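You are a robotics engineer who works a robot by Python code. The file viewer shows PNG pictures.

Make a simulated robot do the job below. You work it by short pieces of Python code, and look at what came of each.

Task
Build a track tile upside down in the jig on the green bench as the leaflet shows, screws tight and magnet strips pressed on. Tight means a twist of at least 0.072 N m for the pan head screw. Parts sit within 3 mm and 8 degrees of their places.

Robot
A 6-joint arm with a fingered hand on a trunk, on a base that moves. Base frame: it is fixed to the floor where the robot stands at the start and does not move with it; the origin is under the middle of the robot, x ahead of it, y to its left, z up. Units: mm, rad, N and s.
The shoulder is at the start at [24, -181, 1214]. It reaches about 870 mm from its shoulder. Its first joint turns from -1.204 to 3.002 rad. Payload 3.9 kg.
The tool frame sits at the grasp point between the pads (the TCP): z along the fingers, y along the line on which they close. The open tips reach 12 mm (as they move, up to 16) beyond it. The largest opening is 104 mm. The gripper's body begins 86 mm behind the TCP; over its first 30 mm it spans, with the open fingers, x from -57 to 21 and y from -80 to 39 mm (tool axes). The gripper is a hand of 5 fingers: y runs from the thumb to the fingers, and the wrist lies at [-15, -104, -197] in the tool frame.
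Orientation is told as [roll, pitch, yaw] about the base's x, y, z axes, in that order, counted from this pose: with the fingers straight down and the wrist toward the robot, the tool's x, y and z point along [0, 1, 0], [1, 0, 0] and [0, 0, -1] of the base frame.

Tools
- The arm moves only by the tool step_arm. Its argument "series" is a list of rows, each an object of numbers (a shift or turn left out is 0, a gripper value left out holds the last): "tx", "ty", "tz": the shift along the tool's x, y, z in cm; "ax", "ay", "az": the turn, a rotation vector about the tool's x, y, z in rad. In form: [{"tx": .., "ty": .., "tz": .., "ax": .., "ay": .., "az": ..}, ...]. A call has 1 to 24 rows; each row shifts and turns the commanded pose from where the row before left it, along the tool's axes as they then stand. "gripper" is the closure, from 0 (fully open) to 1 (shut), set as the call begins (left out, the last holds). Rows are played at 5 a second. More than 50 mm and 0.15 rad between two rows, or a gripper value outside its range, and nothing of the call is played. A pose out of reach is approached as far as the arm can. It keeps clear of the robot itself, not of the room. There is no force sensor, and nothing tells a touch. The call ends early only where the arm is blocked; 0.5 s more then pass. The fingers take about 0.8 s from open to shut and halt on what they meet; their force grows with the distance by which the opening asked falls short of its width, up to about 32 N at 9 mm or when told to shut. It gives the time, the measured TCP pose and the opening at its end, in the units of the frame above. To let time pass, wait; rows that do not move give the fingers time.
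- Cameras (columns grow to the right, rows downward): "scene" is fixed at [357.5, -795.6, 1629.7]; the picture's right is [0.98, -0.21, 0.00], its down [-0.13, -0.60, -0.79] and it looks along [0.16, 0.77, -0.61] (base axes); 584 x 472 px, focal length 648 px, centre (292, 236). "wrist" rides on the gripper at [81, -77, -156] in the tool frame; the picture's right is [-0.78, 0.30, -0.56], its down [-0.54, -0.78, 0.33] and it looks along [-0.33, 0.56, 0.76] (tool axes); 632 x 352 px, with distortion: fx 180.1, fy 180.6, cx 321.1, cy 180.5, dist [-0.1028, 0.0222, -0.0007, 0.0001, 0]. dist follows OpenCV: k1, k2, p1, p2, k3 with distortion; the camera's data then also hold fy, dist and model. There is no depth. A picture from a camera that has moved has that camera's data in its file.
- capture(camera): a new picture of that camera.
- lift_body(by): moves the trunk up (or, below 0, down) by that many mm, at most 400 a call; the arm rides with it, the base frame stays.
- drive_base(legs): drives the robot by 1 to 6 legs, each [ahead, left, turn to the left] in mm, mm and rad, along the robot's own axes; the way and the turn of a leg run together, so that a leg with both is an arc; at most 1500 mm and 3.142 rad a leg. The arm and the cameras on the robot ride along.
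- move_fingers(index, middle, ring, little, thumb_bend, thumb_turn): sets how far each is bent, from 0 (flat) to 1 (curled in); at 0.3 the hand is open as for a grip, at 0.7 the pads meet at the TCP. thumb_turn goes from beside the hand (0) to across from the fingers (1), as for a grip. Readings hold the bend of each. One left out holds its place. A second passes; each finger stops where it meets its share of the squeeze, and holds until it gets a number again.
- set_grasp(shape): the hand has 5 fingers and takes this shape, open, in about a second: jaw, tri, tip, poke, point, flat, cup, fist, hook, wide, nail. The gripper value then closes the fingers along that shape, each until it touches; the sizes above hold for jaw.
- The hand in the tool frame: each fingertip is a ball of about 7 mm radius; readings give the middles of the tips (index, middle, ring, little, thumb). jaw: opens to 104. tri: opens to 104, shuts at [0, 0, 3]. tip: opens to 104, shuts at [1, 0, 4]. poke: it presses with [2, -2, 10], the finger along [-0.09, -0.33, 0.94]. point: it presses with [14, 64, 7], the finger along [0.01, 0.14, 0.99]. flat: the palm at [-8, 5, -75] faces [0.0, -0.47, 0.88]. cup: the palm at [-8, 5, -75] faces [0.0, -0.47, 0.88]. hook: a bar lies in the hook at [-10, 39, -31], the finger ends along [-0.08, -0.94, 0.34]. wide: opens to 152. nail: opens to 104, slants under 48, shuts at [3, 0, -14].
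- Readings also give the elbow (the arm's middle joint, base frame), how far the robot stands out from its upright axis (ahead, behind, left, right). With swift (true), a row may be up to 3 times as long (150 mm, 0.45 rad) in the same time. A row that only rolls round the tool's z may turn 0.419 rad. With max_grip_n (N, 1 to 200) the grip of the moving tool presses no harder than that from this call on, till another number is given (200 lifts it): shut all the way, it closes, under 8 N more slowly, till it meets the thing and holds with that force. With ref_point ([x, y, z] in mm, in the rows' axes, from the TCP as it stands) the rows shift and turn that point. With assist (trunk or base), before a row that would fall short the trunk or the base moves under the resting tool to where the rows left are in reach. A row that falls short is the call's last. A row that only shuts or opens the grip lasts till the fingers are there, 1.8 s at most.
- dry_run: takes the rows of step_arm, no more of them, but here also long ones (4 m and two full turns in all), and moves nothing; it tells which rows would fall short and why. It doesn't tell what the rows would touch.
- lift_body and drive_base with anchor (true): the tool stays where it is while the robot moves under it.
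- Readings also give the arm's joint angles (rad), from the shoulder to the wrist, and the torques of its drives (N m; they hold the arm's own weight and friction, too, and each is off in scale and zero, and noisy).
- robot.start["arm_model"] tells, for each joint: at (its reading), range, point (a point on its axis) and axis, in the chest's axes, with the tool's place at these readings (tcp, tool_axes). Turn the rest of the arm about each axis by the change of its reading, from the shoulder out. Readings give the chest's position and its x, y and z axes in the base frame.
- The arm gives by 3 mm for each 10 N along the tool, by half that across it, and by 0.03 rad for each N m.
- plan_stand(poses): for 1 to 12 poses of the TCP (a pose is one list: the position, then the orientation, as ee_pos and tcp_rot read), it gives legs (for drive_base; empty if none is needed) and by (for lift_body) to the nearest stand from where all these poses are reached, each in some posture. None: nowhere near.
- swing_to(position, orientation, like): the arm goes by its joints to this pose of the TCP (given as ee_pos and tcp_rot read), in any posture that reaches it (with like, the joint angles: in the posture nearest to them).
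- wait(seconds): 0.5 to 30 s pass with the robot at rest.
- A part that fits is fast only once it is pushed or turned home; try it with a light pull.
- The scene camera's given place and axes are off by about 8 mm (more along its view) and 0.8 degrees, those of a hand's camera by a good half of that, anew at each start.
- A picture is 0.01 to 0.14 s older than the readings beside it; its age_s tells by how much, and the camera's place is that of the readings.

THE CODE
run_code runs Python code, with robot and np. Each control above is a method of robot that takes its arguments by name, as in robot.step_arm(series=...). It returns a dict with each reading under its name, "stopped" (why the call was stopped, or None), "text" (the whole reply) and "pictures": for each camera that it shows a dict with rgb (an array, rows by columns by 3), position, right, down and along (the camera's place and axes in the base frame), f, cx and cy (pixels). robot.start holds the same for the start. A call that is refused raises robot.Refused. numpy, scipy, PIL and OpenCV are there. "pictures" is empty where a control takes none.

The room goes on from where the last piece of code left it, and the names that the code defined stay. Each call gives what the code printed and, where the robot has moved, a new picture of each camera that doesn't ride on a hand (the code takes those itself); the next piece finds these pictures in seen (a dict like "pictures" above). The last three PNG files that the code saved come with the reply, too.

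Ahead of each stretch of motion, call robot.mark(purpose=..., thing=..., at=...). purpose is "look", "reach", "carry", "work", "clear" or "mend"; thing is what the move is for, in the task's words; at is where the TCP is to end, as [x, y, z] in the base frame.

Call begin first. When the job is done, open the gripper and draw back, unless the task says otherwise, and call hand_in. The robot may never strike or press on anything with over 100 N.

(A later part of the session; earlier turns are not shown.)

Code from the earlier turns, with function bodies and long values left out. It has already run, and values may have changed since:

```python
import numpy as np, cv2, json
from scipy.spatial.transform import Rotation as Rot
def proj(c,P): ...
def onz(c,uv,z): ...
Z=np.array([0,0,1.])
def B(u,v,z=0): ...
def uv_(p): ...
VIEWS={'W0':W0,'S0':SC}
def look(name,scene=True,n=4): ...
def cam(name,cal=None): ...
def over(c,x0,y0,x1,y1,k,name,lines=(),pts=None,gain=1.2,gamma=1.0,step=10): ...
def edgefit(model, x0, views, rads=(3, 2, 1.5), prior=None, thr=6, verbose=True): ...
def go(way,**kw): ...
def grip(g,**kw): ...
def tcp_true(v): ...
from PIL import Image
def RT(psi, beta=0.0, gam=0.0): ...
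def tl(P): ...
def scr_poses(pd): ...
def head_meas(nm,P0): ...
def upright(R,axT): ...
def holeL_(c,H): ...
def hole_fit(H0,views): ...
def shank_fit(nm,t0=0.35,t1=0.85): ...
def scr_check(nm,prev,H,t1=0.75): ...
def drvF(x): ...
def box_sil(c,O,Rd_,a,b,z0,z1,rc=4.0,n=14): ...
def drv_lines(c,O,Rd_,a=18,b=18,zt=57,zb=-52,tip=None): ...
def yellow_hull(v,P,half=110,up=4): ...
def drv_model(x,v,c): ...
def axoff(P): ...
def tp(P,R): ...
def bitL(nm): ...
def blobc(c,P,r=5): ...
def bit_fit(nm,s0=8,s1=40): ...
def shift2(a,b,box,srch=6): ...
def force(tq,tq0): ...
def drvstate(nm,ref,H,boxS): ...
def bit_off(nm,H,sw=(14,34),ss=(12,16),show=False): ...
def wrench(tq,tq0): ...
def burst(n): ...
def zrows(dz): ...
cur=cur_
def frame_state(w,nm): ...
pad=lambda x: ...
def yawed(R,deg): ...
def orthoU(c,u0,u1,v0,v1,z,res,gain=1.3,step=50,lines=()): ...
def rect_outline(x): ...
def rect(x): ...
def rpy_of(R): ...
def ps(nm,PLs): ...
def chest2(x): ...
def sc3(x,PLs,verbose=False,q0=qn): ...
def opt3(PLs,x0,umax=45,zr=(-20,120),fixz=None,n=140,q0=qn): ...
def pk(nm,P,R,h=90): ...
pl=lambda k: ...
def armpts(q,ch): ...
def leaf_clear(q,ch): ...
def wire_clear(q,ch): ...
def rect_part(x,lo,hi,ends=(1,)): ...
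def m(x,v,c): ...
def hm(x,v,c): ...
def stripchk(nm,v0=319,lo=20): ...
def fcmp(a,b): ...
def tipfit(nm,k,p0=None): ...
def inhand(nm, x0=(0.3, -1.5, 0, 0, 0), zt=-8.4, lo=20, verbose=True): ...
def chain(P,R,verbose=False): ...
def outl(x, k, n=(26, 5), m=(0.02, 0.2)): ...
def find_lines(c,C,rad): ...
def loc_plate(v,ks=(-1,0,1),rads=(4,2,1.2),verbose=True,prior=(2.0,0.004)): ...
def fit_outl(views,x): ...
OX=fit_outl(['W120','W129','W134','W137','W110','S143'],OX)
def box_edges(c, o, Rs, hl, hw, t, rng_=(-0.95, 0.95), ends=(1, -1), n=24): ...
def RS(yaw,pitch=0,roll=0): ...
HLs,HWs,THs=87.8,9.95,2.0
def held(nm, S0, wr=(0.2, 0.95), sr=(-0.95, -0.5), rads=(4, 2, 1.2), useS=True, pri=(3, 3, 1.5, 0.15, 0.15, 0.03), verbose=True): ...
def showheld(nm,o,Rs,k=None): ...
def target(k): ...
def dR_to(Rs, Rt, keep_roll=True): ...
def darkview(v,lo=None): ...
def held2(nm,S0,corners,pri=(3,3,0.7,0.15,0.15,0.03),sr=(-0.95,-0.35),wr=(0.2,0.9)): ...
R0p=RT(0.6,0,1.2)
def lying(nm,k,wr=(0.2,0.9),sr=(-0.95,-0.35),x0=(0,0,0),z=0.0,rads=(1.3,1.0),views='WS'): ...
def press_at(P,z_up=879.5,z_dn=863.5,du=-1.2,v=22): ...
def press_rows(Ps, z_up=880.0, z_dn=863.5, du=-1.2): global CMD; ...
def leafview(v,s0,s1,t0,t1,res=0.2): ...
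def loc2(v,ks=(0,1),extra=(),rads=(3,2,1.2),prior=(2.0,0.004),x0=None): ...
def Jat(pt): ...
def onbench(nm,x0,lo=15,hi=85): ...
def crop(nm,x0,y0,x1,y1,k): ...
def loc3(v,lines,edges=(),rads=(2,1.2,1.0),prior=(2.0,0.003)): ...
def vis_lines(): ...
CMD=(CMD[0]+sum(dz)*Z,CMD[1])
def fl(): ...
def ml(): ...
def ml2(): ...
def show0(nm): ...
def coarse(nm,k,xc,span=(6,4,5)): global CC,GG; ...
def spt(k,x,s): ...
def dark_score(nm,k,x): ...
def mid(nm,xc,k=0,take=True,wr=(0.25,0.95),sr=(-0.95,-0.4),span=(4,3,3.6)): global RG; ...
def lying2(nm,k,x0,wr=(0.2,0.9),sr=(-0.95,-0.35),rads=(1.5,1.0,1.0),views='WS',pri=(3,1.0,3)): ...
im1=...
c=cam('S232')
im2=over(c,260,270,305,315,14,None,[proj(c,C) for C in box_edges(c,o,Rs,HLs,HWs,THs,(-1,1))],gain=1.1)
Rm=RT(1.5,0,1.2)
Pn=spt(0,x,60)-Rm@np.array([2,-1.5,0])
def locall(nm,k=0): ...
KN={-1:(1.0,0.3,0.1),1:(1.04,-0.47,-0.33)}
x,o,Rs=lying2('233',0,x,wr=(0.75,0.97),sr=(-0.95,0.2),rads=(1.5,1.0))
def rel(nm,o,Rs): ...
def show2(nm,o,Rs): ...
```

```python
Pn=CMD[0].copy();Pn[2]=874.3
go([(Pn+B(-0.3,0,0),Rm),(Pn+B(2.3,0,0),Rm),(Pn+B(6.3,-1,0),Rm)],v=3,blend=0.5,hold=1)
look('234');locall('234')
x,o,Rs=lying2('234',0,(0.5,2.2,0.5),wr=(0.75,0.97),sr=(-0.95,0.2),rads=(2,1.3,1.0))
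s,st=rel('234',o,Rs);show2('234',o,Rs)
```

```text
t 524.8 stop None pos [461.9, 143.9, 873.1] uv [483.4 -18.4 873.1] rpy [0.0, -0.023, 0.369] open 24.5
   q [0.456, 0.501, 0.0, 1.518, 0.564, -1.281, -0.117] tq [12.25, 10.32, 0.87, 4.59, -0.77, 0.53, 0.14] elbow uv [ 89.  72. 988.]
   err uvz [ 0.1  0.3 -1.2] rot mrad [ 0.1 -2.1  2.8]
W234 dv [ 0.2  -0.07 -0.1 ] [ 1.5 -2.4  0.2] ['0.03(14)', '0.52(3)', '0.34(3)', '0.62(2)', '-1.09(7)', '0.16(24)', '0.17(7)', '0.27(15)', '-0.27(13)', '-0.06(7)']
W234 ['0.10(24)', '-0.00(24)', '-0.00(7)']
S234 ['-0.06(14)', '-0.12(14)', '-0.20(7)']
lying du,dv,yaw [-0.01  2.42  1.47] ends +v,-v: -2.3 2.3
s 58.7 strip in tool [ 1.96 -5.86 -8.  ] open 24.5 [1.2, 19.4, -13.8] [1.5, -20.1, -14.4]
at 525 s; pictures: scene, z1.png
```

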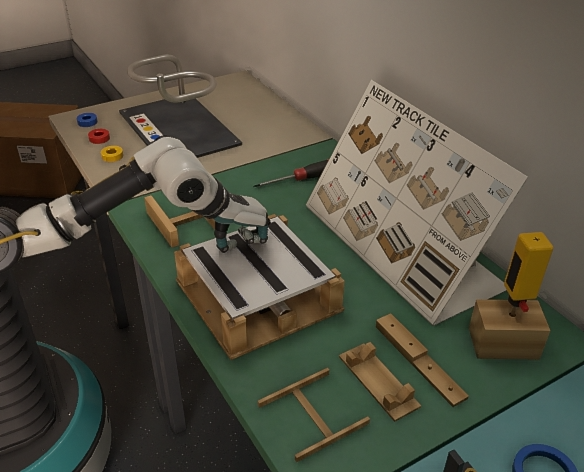

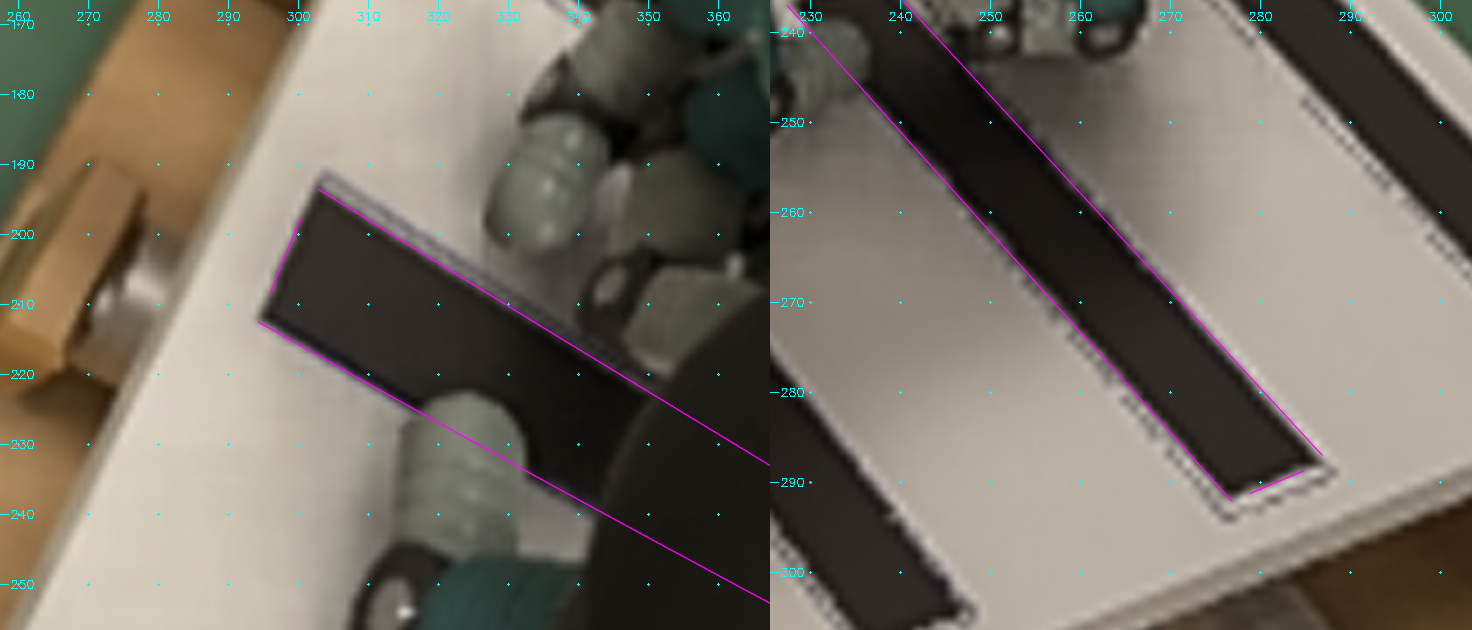

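```python
go([(CMD[0]+B(1.7,0,0),Rm)],v=1.5,hold=1)
look('235');locall('235')
x,o,Rs=lying2('235',0,(0.9,2.4,0.7),wr=(0.75,0.97),sr=(-0.95,0.2),rads=(1.5,1.0,1.0))
s,st=rel('235',o,Rs);show2('235',o,Rs)
```

```text
t 525.8 stop None pos [463.5, 144.2, 873.8] uv [485.1 -18.6 873.8] rpy [0.0, -0.023, 0.369] open 24.5
   q [0.461, 0.497, 0.0, 1.513, 0.564, -1.281, -0.12] tq [12.95, 10.85, 0.79, 5.07, -0.87, 0.66, 0.16] elbow uv [ 92.  68. 990.]
   err uvz [ 0.   0.1 -0.5] rot mrad [ 0.1 -2.1  2.8]
W235 dv [0.91 0.24 0.27] [ 0.5 -2.  -0.2] ['0.00(14)', '0.22(3)', '0.29(2)', '0.68(1)', '-1.12(1)', '0.05(24)', '0.21(7)', '0.10(18)', '-0.46(13)', '-0.08(7)']
W235 ['-0.11(24)', '0.09(24)', '0.09(7)']
S235 ['0.19(14)', '-0.21(14)', '-0.20(7)']
lying du,dv,yaw [1.2  2.42 0.38] ends +v,-v: 0.6 1.8
s 58.9 strip in tool [ 2.06 -5.03 -7.46] open 24.5 [1.2, 19.4, -13.8] [1.5, -20.1, -14.4]
at 526 s; pictures: scene, z1.png
```

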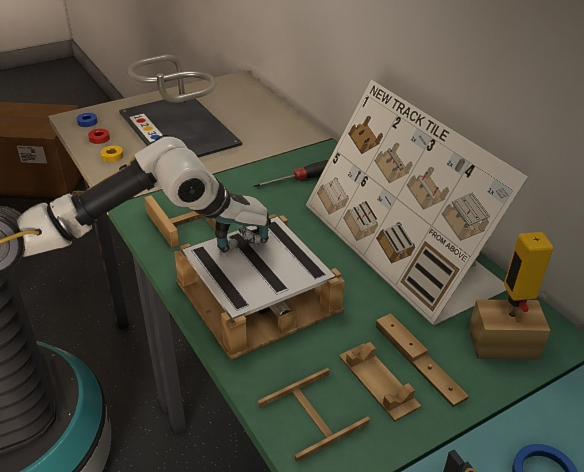

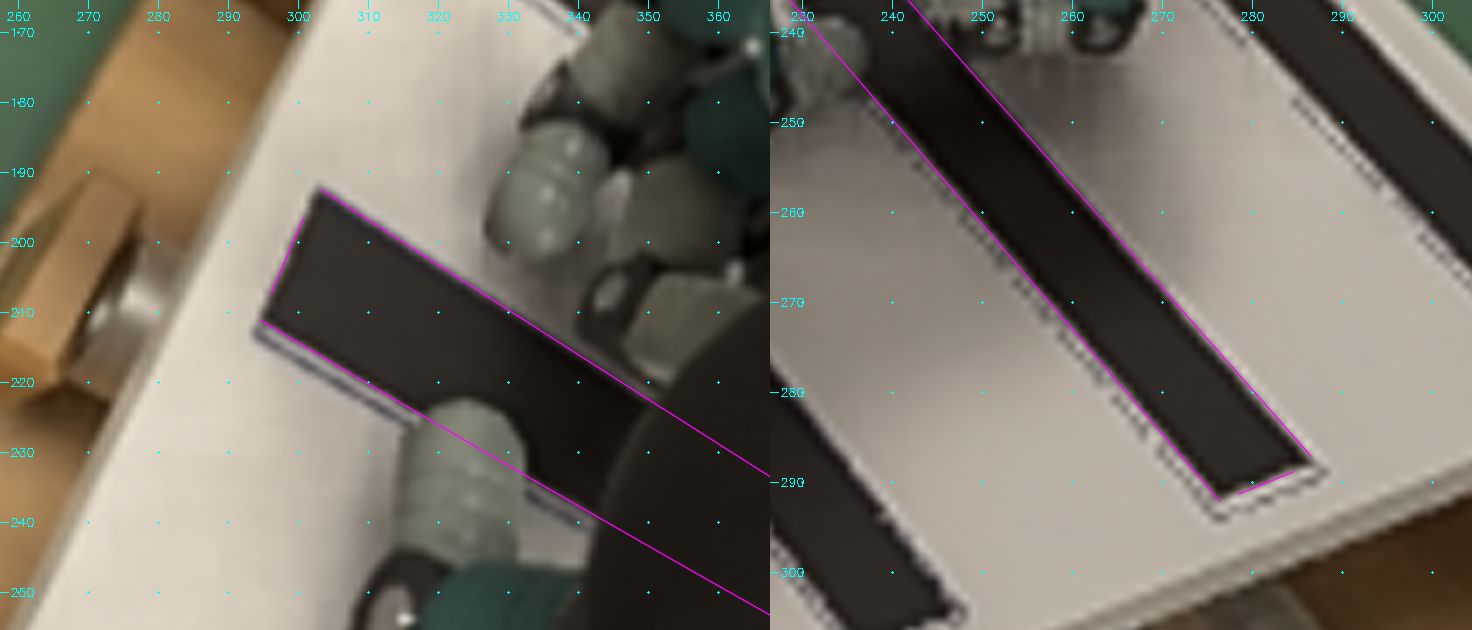

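```python
P3=CMD[0].copy()
Pn=P3+B(-3.4,36.4,0);Pn[2]=878.5
go([(P3+B(-2.5,0,9),Rm),(Pn+B(0,-4,4.8),Rm)],v=14,blend=2,show=False)
go([(Pn,Rm)],v=3,gripper=1.0,max_grip_n=24,hold=3)
look('236');locall('236')
p,R=tcp_true('W236');e=o+87.8*Rs[:,0];print('end in tool',R.T@(e-p),cur['fingertips'][0],cur['fingertips'][4])
show2('236',o,Rs)
```

```text
t 530.5 stop None pos [448.8, 179.1, 876.8] uv [482.8  19.2 876.8] rpy [0.0, -0.023, 0.369] open 0.0
   q [0.431, 0.426, 0.0, 1.609, 0.478, -1.333, -0.073] tq [13.04, 10.54, 0.66, 5.35, -1.01, 0.67, 0.13] elbow uv [ 92.  90. 974.]
   err uvz [ 1.2  1.5 -1.7] rot mrad [ 0.1 -2.1  2.8]
W236 dv [-1.37  1.37  1.51] [-0.1 -0.6  0.7] ['-0.02(14)', 'nan(0)', 'nan(0)', 'nan(0)', '0.47(3)', '-0.02(24)', '0.10(7)', '-0.22(6)', '0.37(6)', '-0.06(5)']
end in tool [-6.79 -3.11 -2.93] [4.4, 2.7, -14.4] [2.2, -7.2, -14.9]
at 531 s; pictures: scene, z1.png
```

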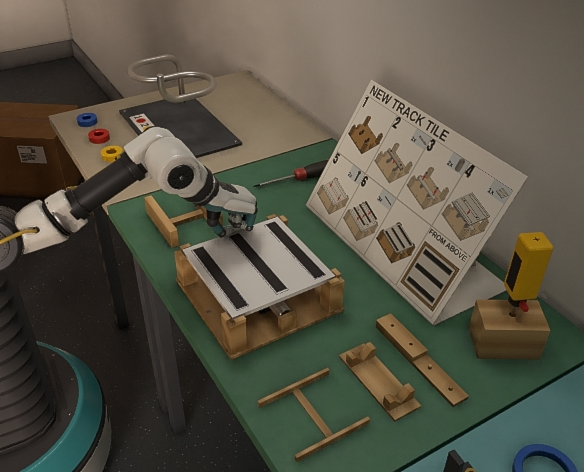

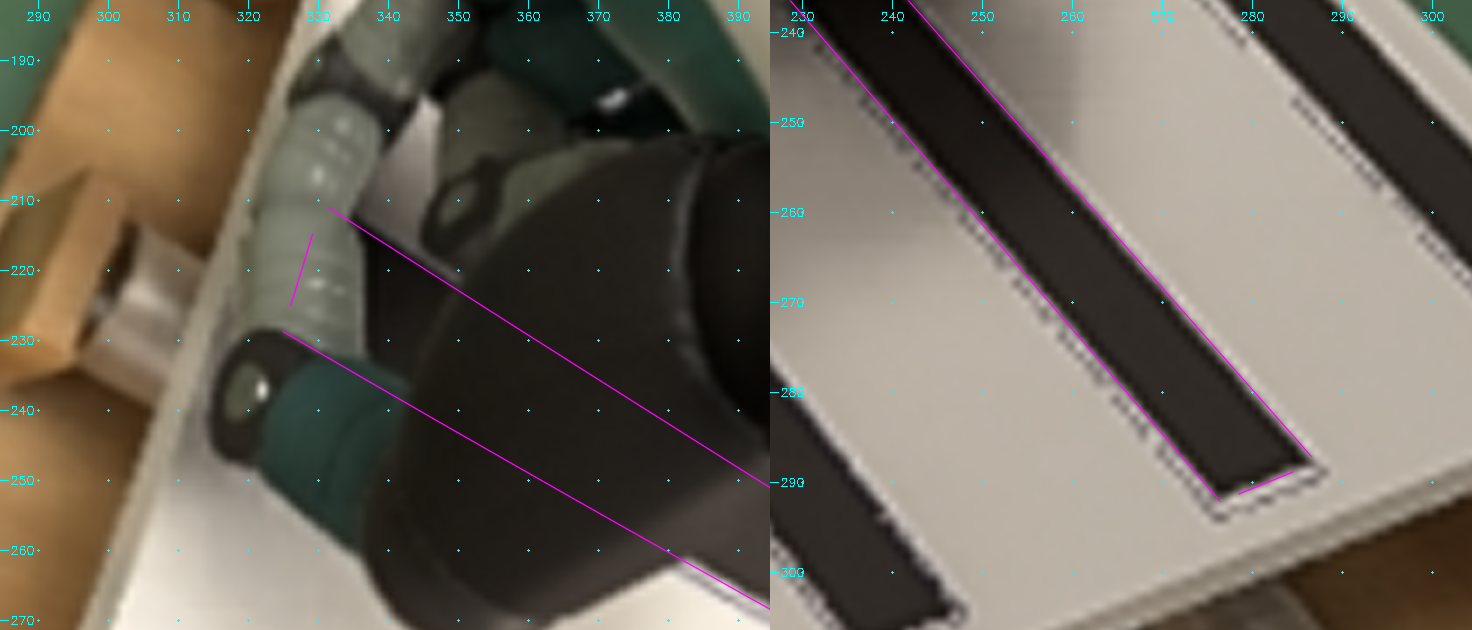

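```python
Pn=CMD[0].copy();Pn[2]=874.2
go([(Pn+B(-0.8,-2,0),Rm),(Pn+B(-0.8,-6.4,0),Rm)],v=2,blend=0.5,hold=1)
look('237');locall('237')
x,o,Rs=lying2('237',0,(1.2,0.5,0.38),sr=(-0.95,0.5),rads=(1.5,1.0,1.0),views='S',pri=(3,3,3))
p,R=tcp_true('W237');e=o+87.8*Rs[:,0];print('end in tool',R.T@(e-p),cur['fingertips'][0],cur['fingertips'][4])
show2('237',o,Rs)
print('before:');lying2('235',0,(1.2,2.4,0.38),sr=(-0.95,0.2),rads=(1.5,1.0,1.0),views='S',pri=(3,3,3));print('first placing:');lying2('215',0,(0.7,-0.3,0),sr=(-0.95,-0.35),rads=(1.5,1.0,1.0),views='S',pri=(3,3,3));
```

```text
t 535.2 stop None pos [449.1, 173.9, 872.2] uv [481.4  14.2 872.2] rpy [0.002, -0.025, 0.369] open 0.0
   q [0.424, 0.442, 0.0, 1.597, 0.499, -1.314, -0.077] tq [13.05, 15.91, 0.92, 4.06, -3.35, 0.64, -0.08] elbow uv [ 86.  87. 977.]
   err uvz [ 0.5  2.9 -2. ] rot mrad [ 2.1 -4.   2.9]
W237 dv [ 0.19 -1.75 -3.94] [ 1.2 -2.9  0.5] ['0.07(14)', 'nan(0)', 'nan(0)', 'nan(0)', '-0.25(23)', '0.23(24)', '0.03(7)', '0.08(2)', '0.06(13)', '-0.11(7)']
S237 ['0.20(14)', '-0.20(14)', '-0.01(7)']
lying du,dv,yaw [1.38 1.46 0.13] ends +v,-v: 1.2 1.6
end in tool [ -1.2   -0.48 -11.62] [5.6, 0.9, -15.2] [2.5, -4.3, -16.3]
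before:
S235 ['0.22(14)', '-0.18(14)', '-0.01(7)']
lying du,dv,yaw [1.39 2.77 0.17] ends +v,-v: 1.1 1.6
first placing:
S215 ['0.10(14)', '-0.10(14)', '0.00(7)']
lying du,dv,yaw [ 1.47  0.86 -0.73] ends +v,-v: 2.6 0.3
at 536 s; pictures: scene, z1.png
```

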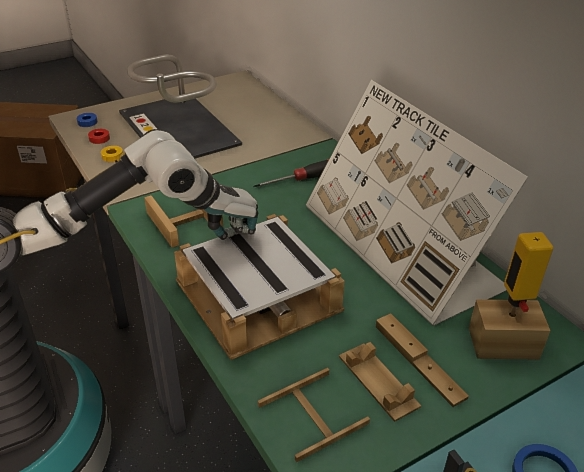

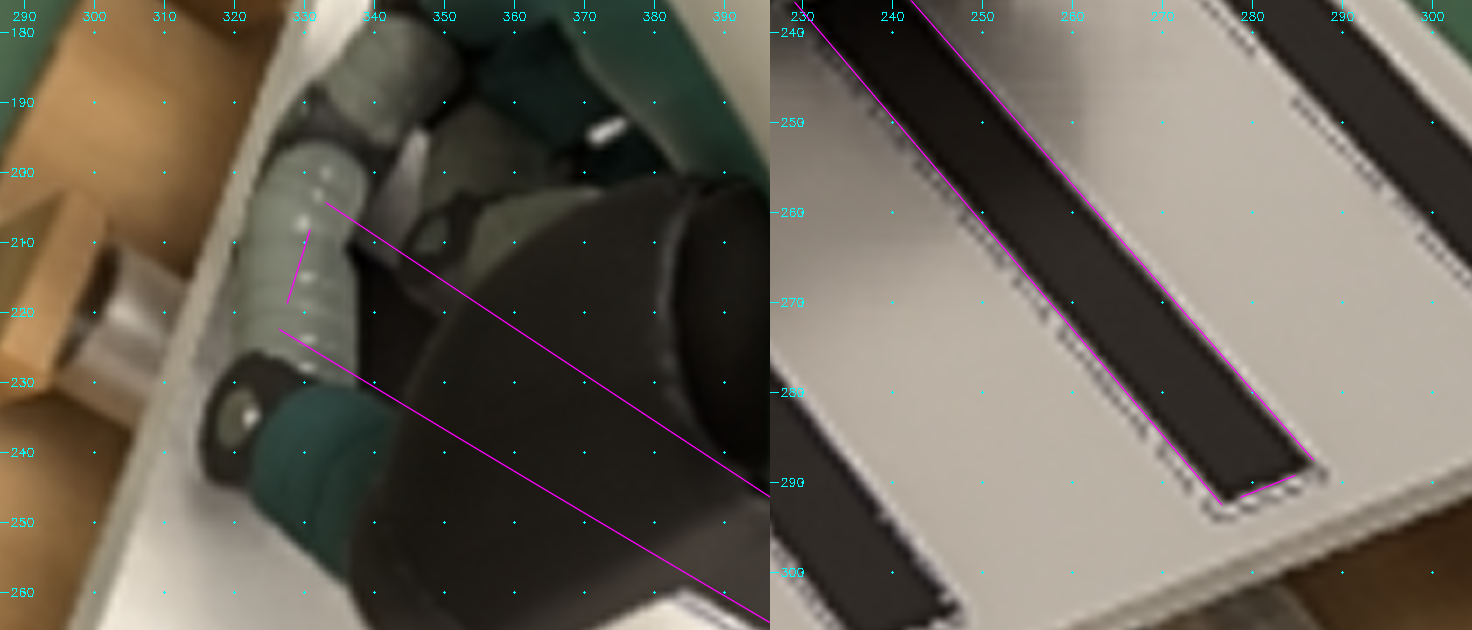

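```python
print(force(cur['joint torques'],VIEWS['W236']['read']['joint torques'])[0])
def sh(a,b,box):
    A=VIEWS[a]['rgb'].astype(np.float32).mean(2);Bm=VIEWS[b]['rgb'].astype(np.float32).mean(2);x0,y0,x1,y1=box
    W=np.eye(2,3,dtype=np.float32);W[:,2]=[x0,y0]
    _,W=cv2.findTransformECC(A[y0:y1,x0:x1].copy(),Bm,W,cv2.MOTION_TRANSLATION,(3,100,1e-6),None,1)
    c=cam(a);m=np.array([(x0+x1)/2,(y0+y1)/2]);return uv_(onz(c,m+W[:,2]-[x0,y0],881)-onz(c,m,881))[:2].round(2)
BX=dict(front_end=(228,296,252,312),mid_end=(270,281,291,298),back_end=(305,264,329,283),plate_corner=(226,308,240,320),post=(322,285,346,310),jig=(200,305,218,318))
for a,b in(('S235','S236'),('S236','S237'),('S215','S237'),('S215','S236')):
    print(a,b,{k:sh(a,b,v).tolist() for k,v in BX.items()})
```

```text
[ 1.03  9.91 -0.37]
S235 S236 {'front_end': [0.08, -0.06], 'mid_end': [0.0, -0.01], 'back_end': [-0.0, -0.0], 'plate_corner': [0.02, 0.02], 'post': [-0.07, -0.06], 'jig': [-0.06, -0.03]}
S236 S237 {'front_end': [-0.01, -0.55], 'mid_end': [0.11, -1.4], 'back_end': [0.0, -0.45], 'plate_corner': [-0.07, -0.45], 'post': [0.07, 0.01], 'jig': [0.0, -0.05]}
S215 S237 {'front_end': [0.3, -0.84], 'mid_end': [1.17, 0.9], 'back_end': [0.29, -0.38], 'plate_corner': [0.33, -0.38], 'post': [0.03, 0.05], 'jig': [-0.02, -0.1]}
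S215 S236 {'front_end': [0.37, -0.35], 'mid_end': [1.02, 2.57], 'back_end': [0.32, 0.08], 'plate_corner': [0.45, 0.07], 'post': [-0.0, -0.04], 'jig': [-0.03, -0.14]}
at 536 s; pictures: none, as the robot has not moved
```

```python
go([(CMD[0]+B(0,2.6,0.3),Rm),(CMD[0]+B(0,2.6,2.0),Rm)],v=2,blend=0.3,hold=1)
print(force(cur['joint torques'],VIEWS['W236']['read']['joint torques'])[0],cur['fingertips'][0],cur['fingertips'][4])
look('238')
for a,b in(('S236','S238'),('S215','S238')):
    print(a,b,{k:sh(a,b,v).tolist() for k,v in BX.items()})
c=cam('W238');im=over(c,290,170,380,260,9,'z1.png',[],gain=1.3)
p,R=tcp_true('W238');print(uv_(p))
```

```text
t 539.7 stop None pos [449.5, 174.3, 874.0] uv [481.9  14.4 874. ] rpy [0.0, -0.023, 0.369] open 0.0
   q [0.424, 0.436, 0.0, 1.604, 0.49, -1.325, -0.073] tq [13.76, 12.21, 0.83, 5.18, -1.82, 0.7, 0.08] elbow uv [ 86.  88. 974.]
   err uvz [ 1.1  0.5 -2.2] rot mrad [ 0.1 -2.1  2.8]
[-0.42  3.12 -0.76] [3.2, 2.6, -14.5] [1.8, -4.3, -14.9]
S236 S238 {'front_end': [-0.1, -0.53], 'mid_end': [0.04, -1.42], 'back_end': [-0.05, -0.41], 'plate_corner': [-0.06, -0.41], 'post': [0.04, 0.03], 'jig': [-0.01, -0.04]}
S215 S238 {'front_end': [0.2, -0.78], 'mid_end': [1.09, 0.91], 'back_end': [0.29, -0.41], 'plate_corner': [0.37, -0.35], 'post': [0.02, -0.0], 'jig': [0.04, -0.12]}
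[480.22  14.87 875.96]
at 540 s; pictures: scene, z1.png
```

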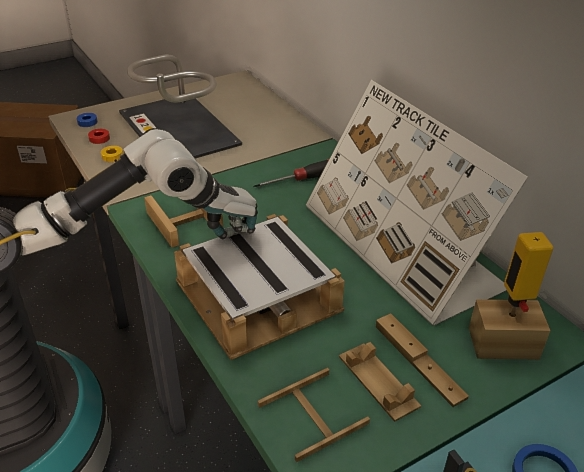

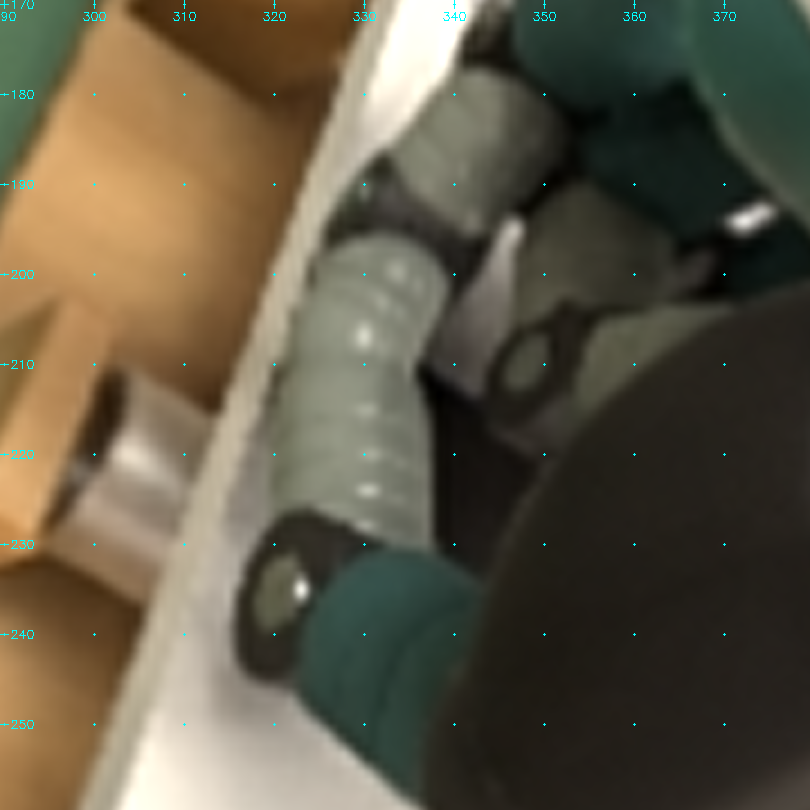

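```python
Tm,_=target(0)
Pu=Tm+B(1.2,1.0,0)-R0p@np.array([3,-1,0.])+B(-0.6,0,0);Pu[2]=881.5
robot.mark(purpose='work',thing='magnet strip',at=[float(v) for v in Pu-8*Z])
P3=CMD[0].copy()
go([(P3+B(0,3,0.5),Rm),(P3+B(0,3,9),Rm),(Pu+B(0,8,4),R0p),(Pu,R0p)],v=22,blend=2,hold=1)
tqh=cur['joint torques']
look('239');loc3('W239',ml()+[outl(OX,1)[0][-12:],outl(OX,-1)[0][-16:],outl(OX,-1)[1]],rads=(3,1.5,1.0))
x,o,Rs=lying2('239',0,(1.0,1.2,0.3),rads=(1.2,1.0,1.0),pri=(3,3,3))
p,R=tcp_true('W239');print('strip top in tool',R.T@(o+2*Z-p),cur['fingertips'][0],cur['fingertips'][4])
showheld('239',o,Rs);show0('239')
```

```text
t 542.3 stop None pos [480.9, 86.5, 880.9] uv [482.2 -78.8 880.9] rpy [0.003, -0.021, 0.354] open 0.0
   q [0.52, 0.609, 0.0, 1.37, 0.691, -1.234, -0.199] tq [13.08, 14.42, 0.92, 5.19, -0.99, 0.72, 0.16] elbow uv [  95.   40. 1014.]
   err uvz [ 0.6  0.8 -0.6] rot mrad [ 3.  -0.   3.6]
W239 dv [-1.52 -0.07  0.23] [ 0.2 -0.6  0.1] ['-0.09(8)', 'nan(0)', '0.11(7)', '-0.00(16)', '0.02(5)']
W239 ['-0.10(24)', '0.10(24)', '0.00(7)']
S239 ['0.19(14)', '-0.22(14)', '0.20(7)']
lying du,dv,yaw [1.14 1.84 0.31] ends +v,-v: 0.7 1.6
strip top in tool [ 3.25 -1.72 -2.37] [3.2, 2.6, -14.5] [1.8, -4.3, -14.9]
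at 543 s; pictures: scene, z1.png, z2.png
```

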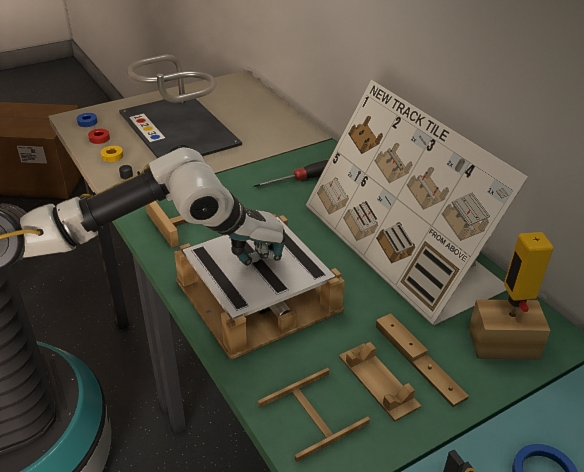

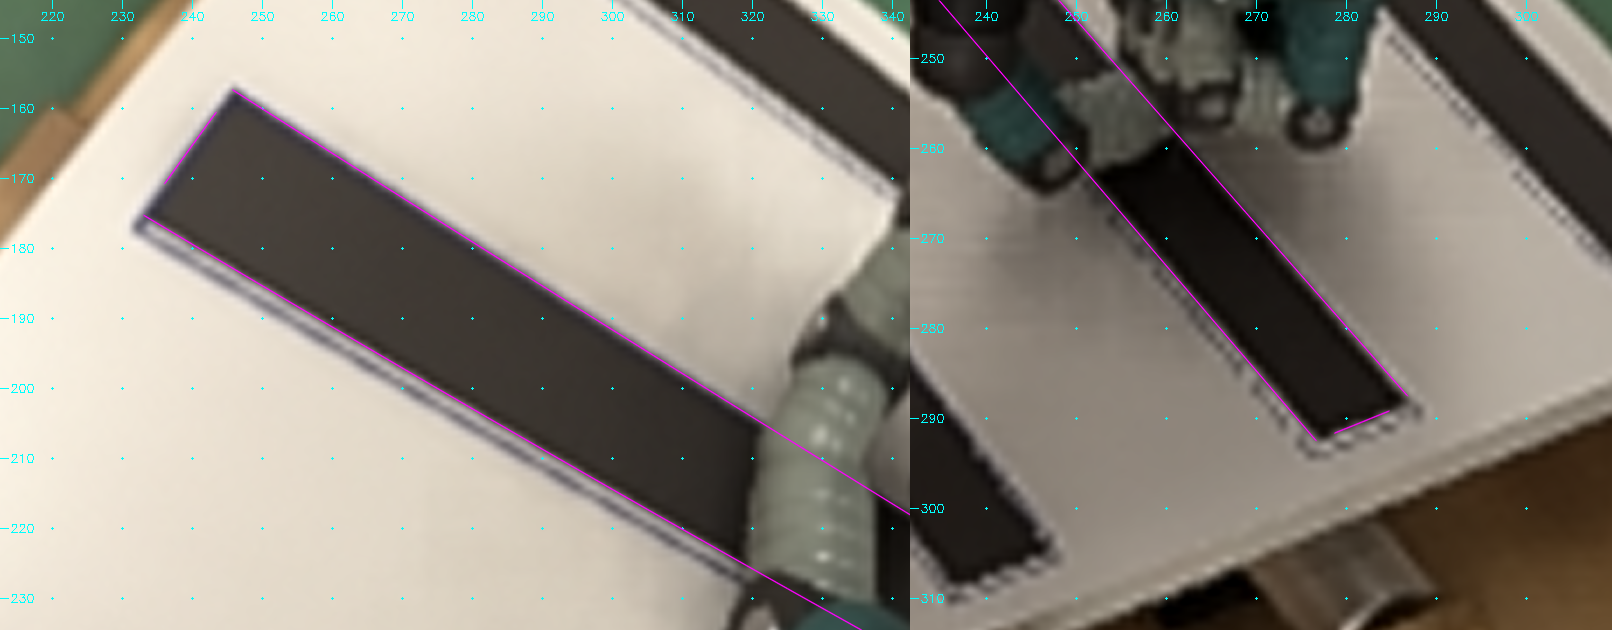

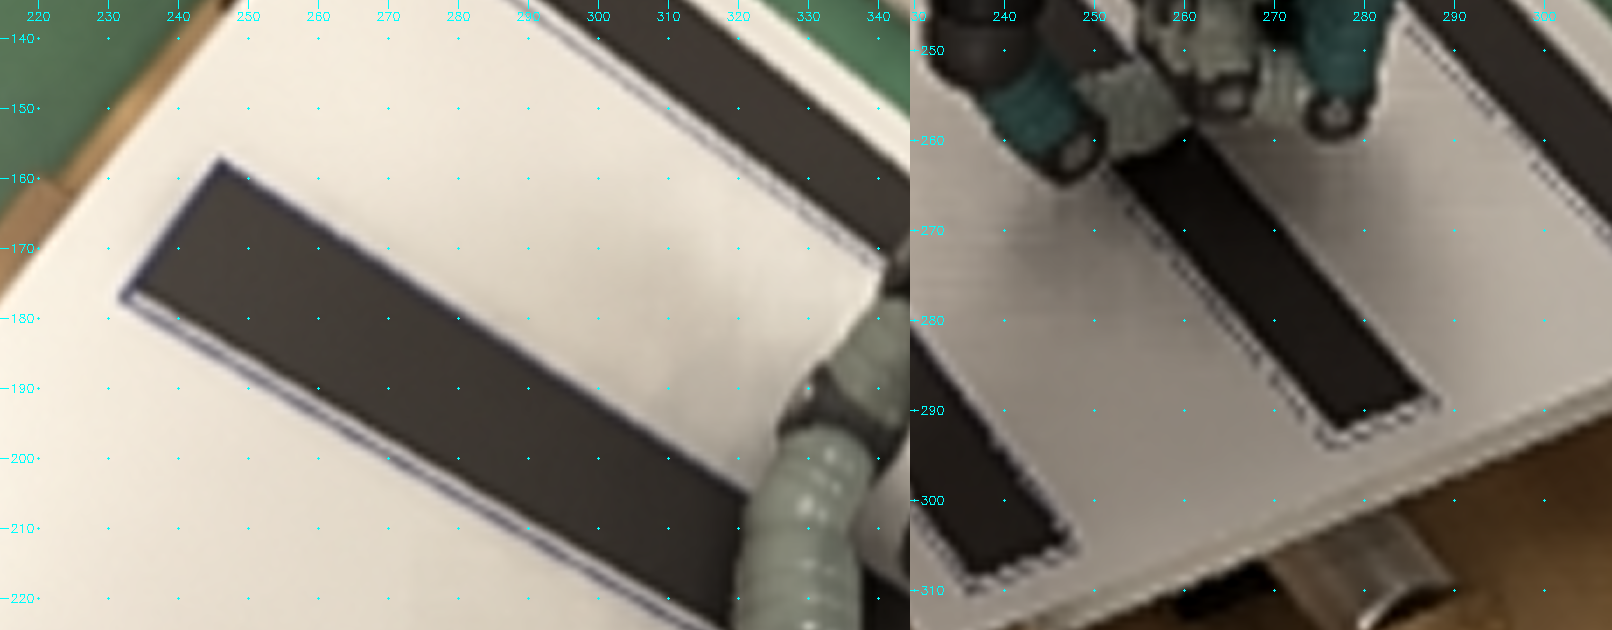

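```python
go([(Pu+B(-0.3,0,-7),R0p),(Pu+B(-5.8,-1,-34.5),R0p)],v=5,blend=1,hold=7)
print(cur['fingertips'],force(cur['joint torques'],tqh)[0])
look('240');loc3('W240',ml()+[outl(OX,1)[0][-12:],outl(OX,-1)[0][-16:],outl(OX,-1)[1]],rads=(3,1.5,1.0))
x,o,Rs=lying2('240',0,(1.1,1.7,0.3),rads=(1.2,1.0,1.0),pri=(3,3,3))
p,R=tcp_true('W240');print('strip top in tool',R.T@(o+2*Z-p))
print({k:sh('S239','S240',v).tolist() for k,v in BX.items()})
show0('240')
```

```text
t 548.5 stop None pos [481.1, 86.6, 873.8] uv [482.4 -78.8 873.8] rpy [-0.002, -0.056, 0.354] open 0.0
   q [0.499, 0.611, 0.0, 1.351, 0.707, -1.168, -0.218] tq [-7.82, 3.3, 0.83, -8.07, -0.91, -3.76, -0.36] elbow uv [  88.   37. 1011.]
   err uvz [ 6.6  1.8 26.8] rot mrad [ -1.6 -35.1   3.5]
[[5.0, 3.0, -15.9], [-9.5, -1.5, -58.9], [-26.1, -5.0, -66.3], [-36.8, -5.2, -71.1], [2.2, -4.1, -16.9]] [-1.54 -1.09 39.24]
W240 dv [-0.12  1.08  0.44] [ 0.2 -0.2  0.8] ['-0.09(5)', 'nan(0)', '0.10(3)', '0.01(16)', '-0.01(5)']
W240 ['-0.09(24)', '0.01(24)', '-0.09(7)']
S240 ['0.17(14)', '-0.28(14)', '0.20(7)']
lying du,dv,yaw [1.04 1.75 0.29] ends +v,-v: 0.6 1.5
strip top in tool [ 2.78 -0.23 -9.18]
{'front_end': [0.01, -0.02], 'mid_end': [-0.14, -0.09], 'back_end': [-0.2, -0.1], 'plate_corner': [0.11, -0.07], 'post': [-0.03, -0.02], 'jig': [0.03, -0.1]}
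at 549 s; pictures: scene, z2.png
```

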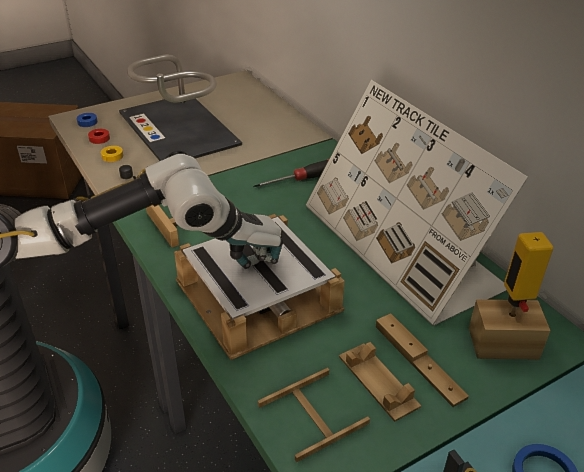

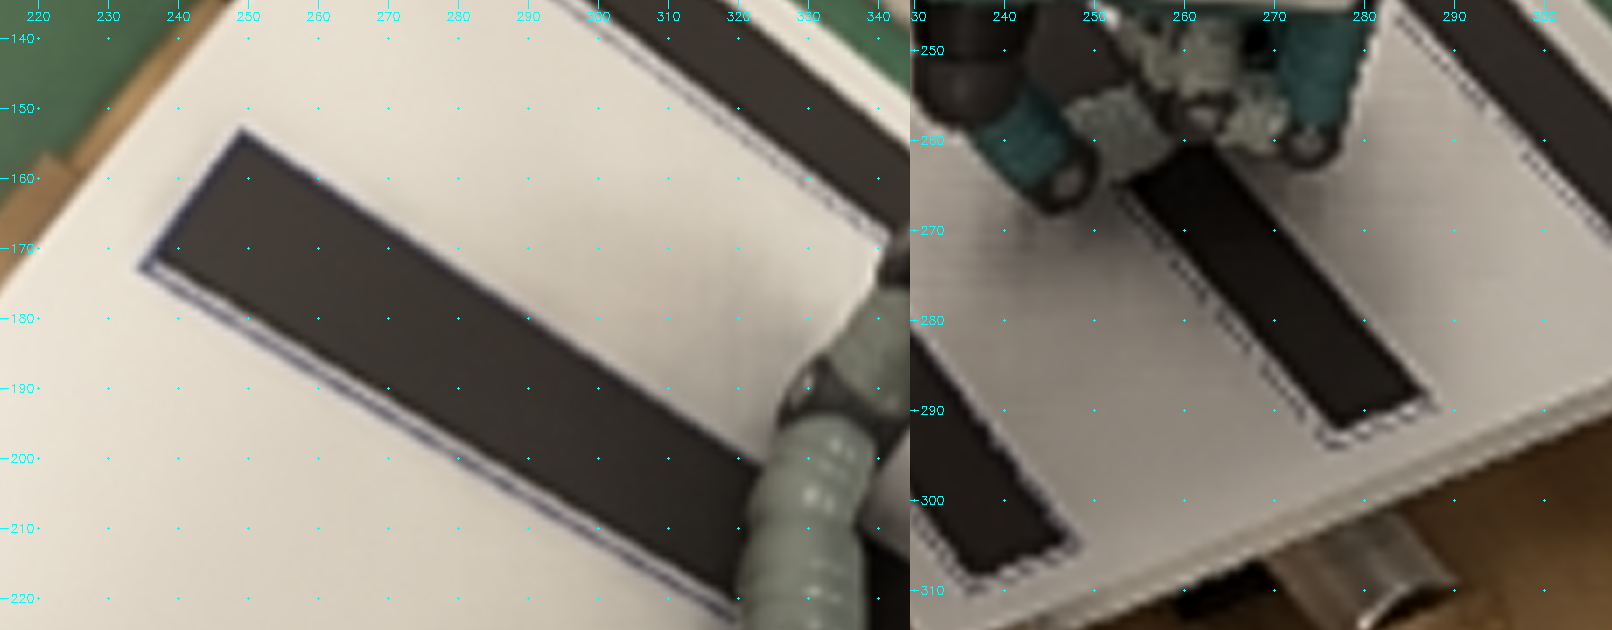

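```python
robot.mark(purpose='work',thing='magnet strip (light pull to check)',at=[float(v) for v in Pu+B(-6,0,-8.5)])
go([(Pu+B(0,0,-7),R0p),(Pu+B(-0.5,0,-1),R0p)],v=10,blend=1,show=False)
grip(0.765,n=1)
Pn=Pu+B(-1.5,0.5,0);Pn[2]=873.3
go([(Pn,R0p)],v=5)
tqn=cur['joint torques']
def chk(nm,k,x0):
    look(nm);loc3('W'+nm,[outl(OX,k)[0][-10:]]+[outl(OX,j)[0][-14:] for j in(-1,0,1) if j!=k]+[outl(OX,j)[1] for j in(-1,1)],rads=(3,1.5,1.0))
    x,o,Rs=lying2(nm,k,x0,rads=(1.5,1.0,1.0),pri=(3,1,3));s,st=rel(nm,o,Rs);return x,st
x,st=chk('241',0,(1.05,1.7,0.3))
d=5.1-st[1]
go([(Pn+B(-d,0,0),R0p)],v=2.5,hold=1)
print(d,force(cur['joint torques'],tqn)[0])
x,st=chk('242',0,(0.8,1.7,0.3))
print({k:sh('S241','S242',v).tolist() for k,v in BX.items()})
show0('242')
```

```text
t 551.3 stop None pos [481.5, 86.3, 880.3] uv [482.7 -79.2 880.3] rpy [0.004, -0.021, 0.354] open 23.7
   q [0.515, 0.611, 0.0, 1.375, 0.691, -1.232, -0.195] tq [13.5, 13.77, 0.86, 4.97, -1.01, 0.69, 0.16] elbow uv [  95.   38. 1015.]
   tips [[2.3, 19.5, -13.0], [-8.8, -4.3, -46.6], [-24.9, -6.0, -57.1], [-37.4, -8.0, -63.4], [2.0, -20.1, -15.3]] [0.71, 0.93, 0.96, 0.97, 0.5, 1.0]
t 552.4 stop None pos [478.4, 84.6, 873.5] uv [479.2 -79.8 873.5] rpy [0.003, -0.023, 0.355] open 23.7
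   q [0.503, 0.611, 0.0, 1.372, 0.693, -1.216, -0.199] tq [12.68, 12.98, 0.96, 4.34, -0.8, 0.43, 0.12] elbow uv [  91.   38. 1014.]
   err uvz [-0.9 -0.7  0.2] rot mrad [ 3.  -2.   4.6]
W241 dv [-0.22 -1.01  0.15] [-0.1  0.2 -0.6] ['-0.01(8)', '-0.01(14)', '0.00(5)', '-0.09(5)', '0.21(5)']
W241 ['-0.10(24)', '0.10(24)', '-0.10(7)']
S241 ['0.20(14)', '-0.30(14)', '0.10(7)']
lying du,dv,yaw [1.07 1.67 0.29] ends +v,-v: 0.6 1.5
s -1.1 strip in tool [ 2.    1.05 -6.77] open 23.7 [3.0, 19.8, -12.1] [2.0, -20.1, -15.3]
t 553.6 stop None pos [475.5, 85.3, 873.4] uv [476.7 -78.2 873.4] rpy [0.003, -0.021, 0.353] open 24.4
   q [0.487, 0.618, 0.0, 1.391, 0.7, -1.218, -0.188] tq [11.75, 12.6, 0.91, 4.28, -0.58, 0.31, 0.13] elbow uv [  89.   34. 1012.]
   err uvz [0.6 0.9 0.1] rot mrad [ 3.  -0.   2.6]
4.053118670054193 [ 1.39 -0.99  0.45]
W242 dv [-0.04  1.15  0.03] [ 0.   0.1 -1.2] ['-0.02(3)', '0.01(14)', '0.01(4)', '-0.09(5)', '0.21(5)']
W242 ['-0.04(24)', '0.01(24)', '-0.01(7)']
S242 ['0.19(14)', '-0.30(14)', '0.10(7)']
lying du,dv,yaw [1.08 1.62 0.3 ] ends +v,-v: 0.6 1.5
s -0.3 strip in tool [ 2.02  4.72 -6.8 ] open 24.4 [2.3, 19.8, -13.3] [2.0, -20.1, -15.3]
{'front_end': [-0.01, 0.04], 'mid_end': [-0.07, -0.02], 'back_end': [0.0, -0.02], 'plate_corner': [0.04, 0.02], 'post': [-0.06, -0.0], 'jig': [0.06, 0.39]}
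at 554 s; pictures: scene, z2.png
```

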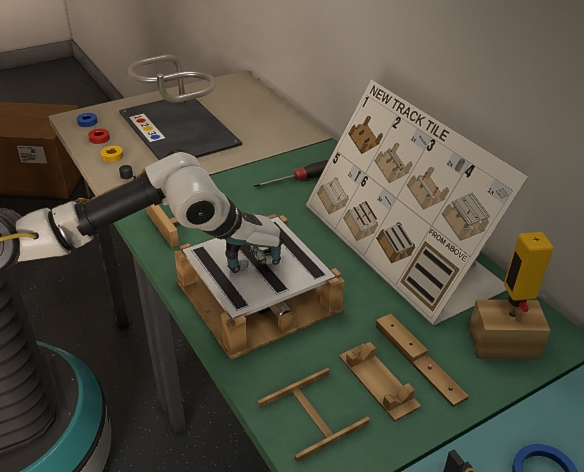

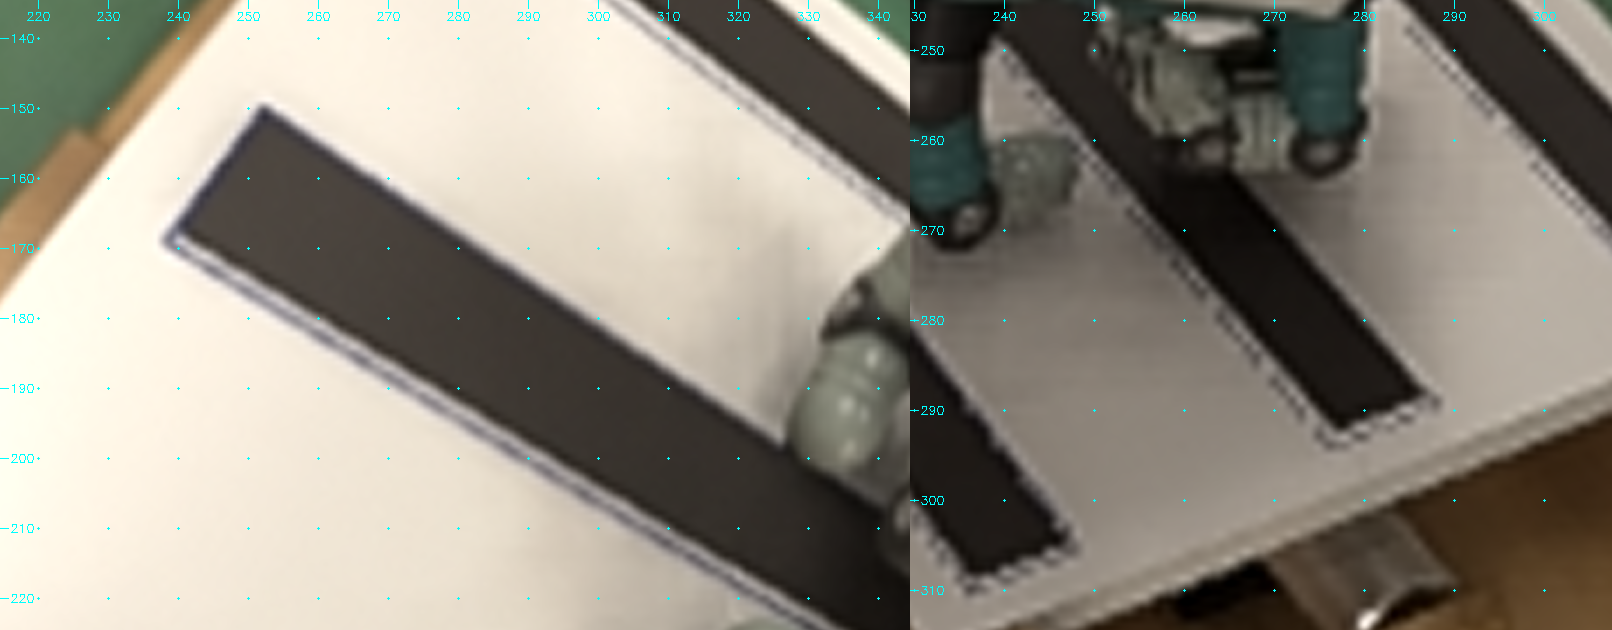

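```python
go([(CMD[0]+B(-1.5,0,-0.5),R0p)],v=1.5,hold=1)
print(force(cur['joint torques'],tqn)[0])
x,st=chk('243',0,(0.6,1.7,0.3))
print({k:sh('S241','S243',v).tolist() for k,v in BX.items()})
show0('243')
```

```text
t 554.6 stop None pos [474.7, 85.4, 873.3] uv [476.  -77.8 873.3] rpy [0.002, -0.021, 0.354] open 25.6
   q [0.483, 0.621, 0.0, 1.395, 0.703, -1.215, -0.188] tq [10.33, 12.64, 0.92, 3.45, -0.62, -0.13, 0.12] elbow uv [  86.   35. 1010.]
   err uvz [1.4 1.3 0.5] rot mrad [ 2.  -0.   3.6]
[ 3.09 -0.75  1.96]
W243 dv [0.27 0.72 0.25] [ 0.1 -0.1 -0.3] ['-0.10(3)', '0.01(14)', '-0.00(5)', '-0.02(5)', '0.10(5)']
W243 ['0.00(24)', '0.00(24)', '0.01(7)']
S243 ['0.20(14)', '-0.30(14)', '0.00(7)']
lying du,dv,yaw [1.1  1.57 0.27] ends +v,-v: 0.7 1.5
s -0.6 strip in tool [ 2.02  5.62 -6.87] open 25.6 [2.7, 20.4, -13.0] [2.0, -20.1, -15.3]
{'front_end': [-0.02, 0.05], 'mid_end': [-0.09, 0.01], 'back_end': [0.01, -0.08], 'plate_corner': [0.06, 0.03], 'post': [-0.04, 0.01], 'jig': [0.08, 0.53]}
at 555 s; pictures: scene, z2.png
```

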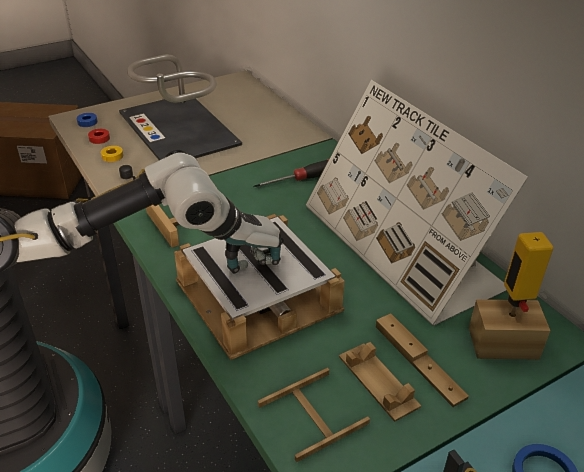

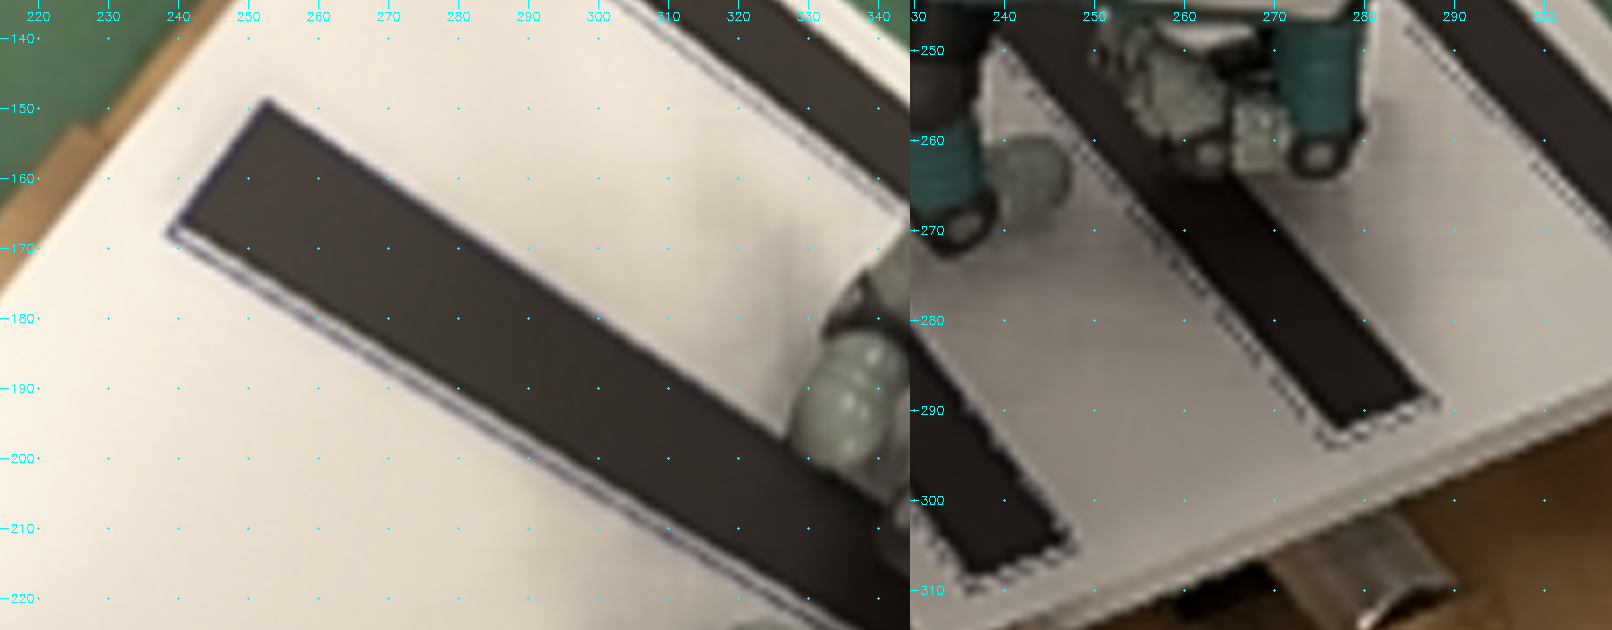

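```python
Tb,_=target(1)
Pub=Tb-R0p@np.array([3,-1,0.])+B(0.0,-0.5,0);Pub[2]=882
robot.mark(purpose='clear',thing='magnet strip (middle)',at=[float(v) for v in CMD[0]+B(5,0,14)])
go([(CMD[0]+B(5.5,0,1.5),R0p),(CMD[0]+B(6,0,12),R0p)],v=8,blend=0.5,show=False)
robot.mark(purpose='work',thing='magnet strip',at=[float(v) for v in Pub-9*Z])
go([(CMD[0]+B(8,0,4),R0p),(Pub+B(-8,0,7),R0p),(Pub,R0p)],v=22,blend=4,gripper=1.0,max_grip_n=24,hold=1)
tqh=cur['joint torques']
look('244');loc3('W244',vis_lines());x,o,Rs=lying('244',1,x0=(1.0,-0.5,-0.3),rads=(1.0,1.0))
p,R=tcp_true('W244');st=R.T@(o+2*Z-p);print('strip top in tool',st,cur['opening'],cur['fingertips'][0],cur['fingertips'][4])
showheld('244',o,Rs)
```

```text
t 558.0 stop None pos [551.3, 110.0, 879.8] uv [556.4 -80.1 879.8] rpy [0.004, -0.022, 0.353] open 0.0
   q [0.86, 0.457, 0.0, 0.895, 0.553, -1.141, -0.393] tq [17.09, 9.12, 0.81, 5.69, -0.87, 0.65, 0.14] elbow uv [ 183.   73. 1063.]
   err uvz [-0.2  0.1 -2.2] rot mrad [ 4.  -1.   2.6]
W244 dv [ 0.48  0.5  -0.43] [-0.1 -0.1  0.1] ['0.00(22)', 'nan(0)', '0.02(9)', '0.01(5)']
W244 ['0.21(24)', '-0.19(24)', '-0.01(7)']
S244 ['0.10(14)', '-0.30(14)', '0.10(7)']
lying du,dv,yaw [ 1.13 -0.61 -0.25]
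strip top in tool [ 2.61  0.04 -3.29] 0.0 [3.8, 6.0, -13.1] [2.7, -8.2, -15.0]
at 558 s; pictures: scene, z1.png
```

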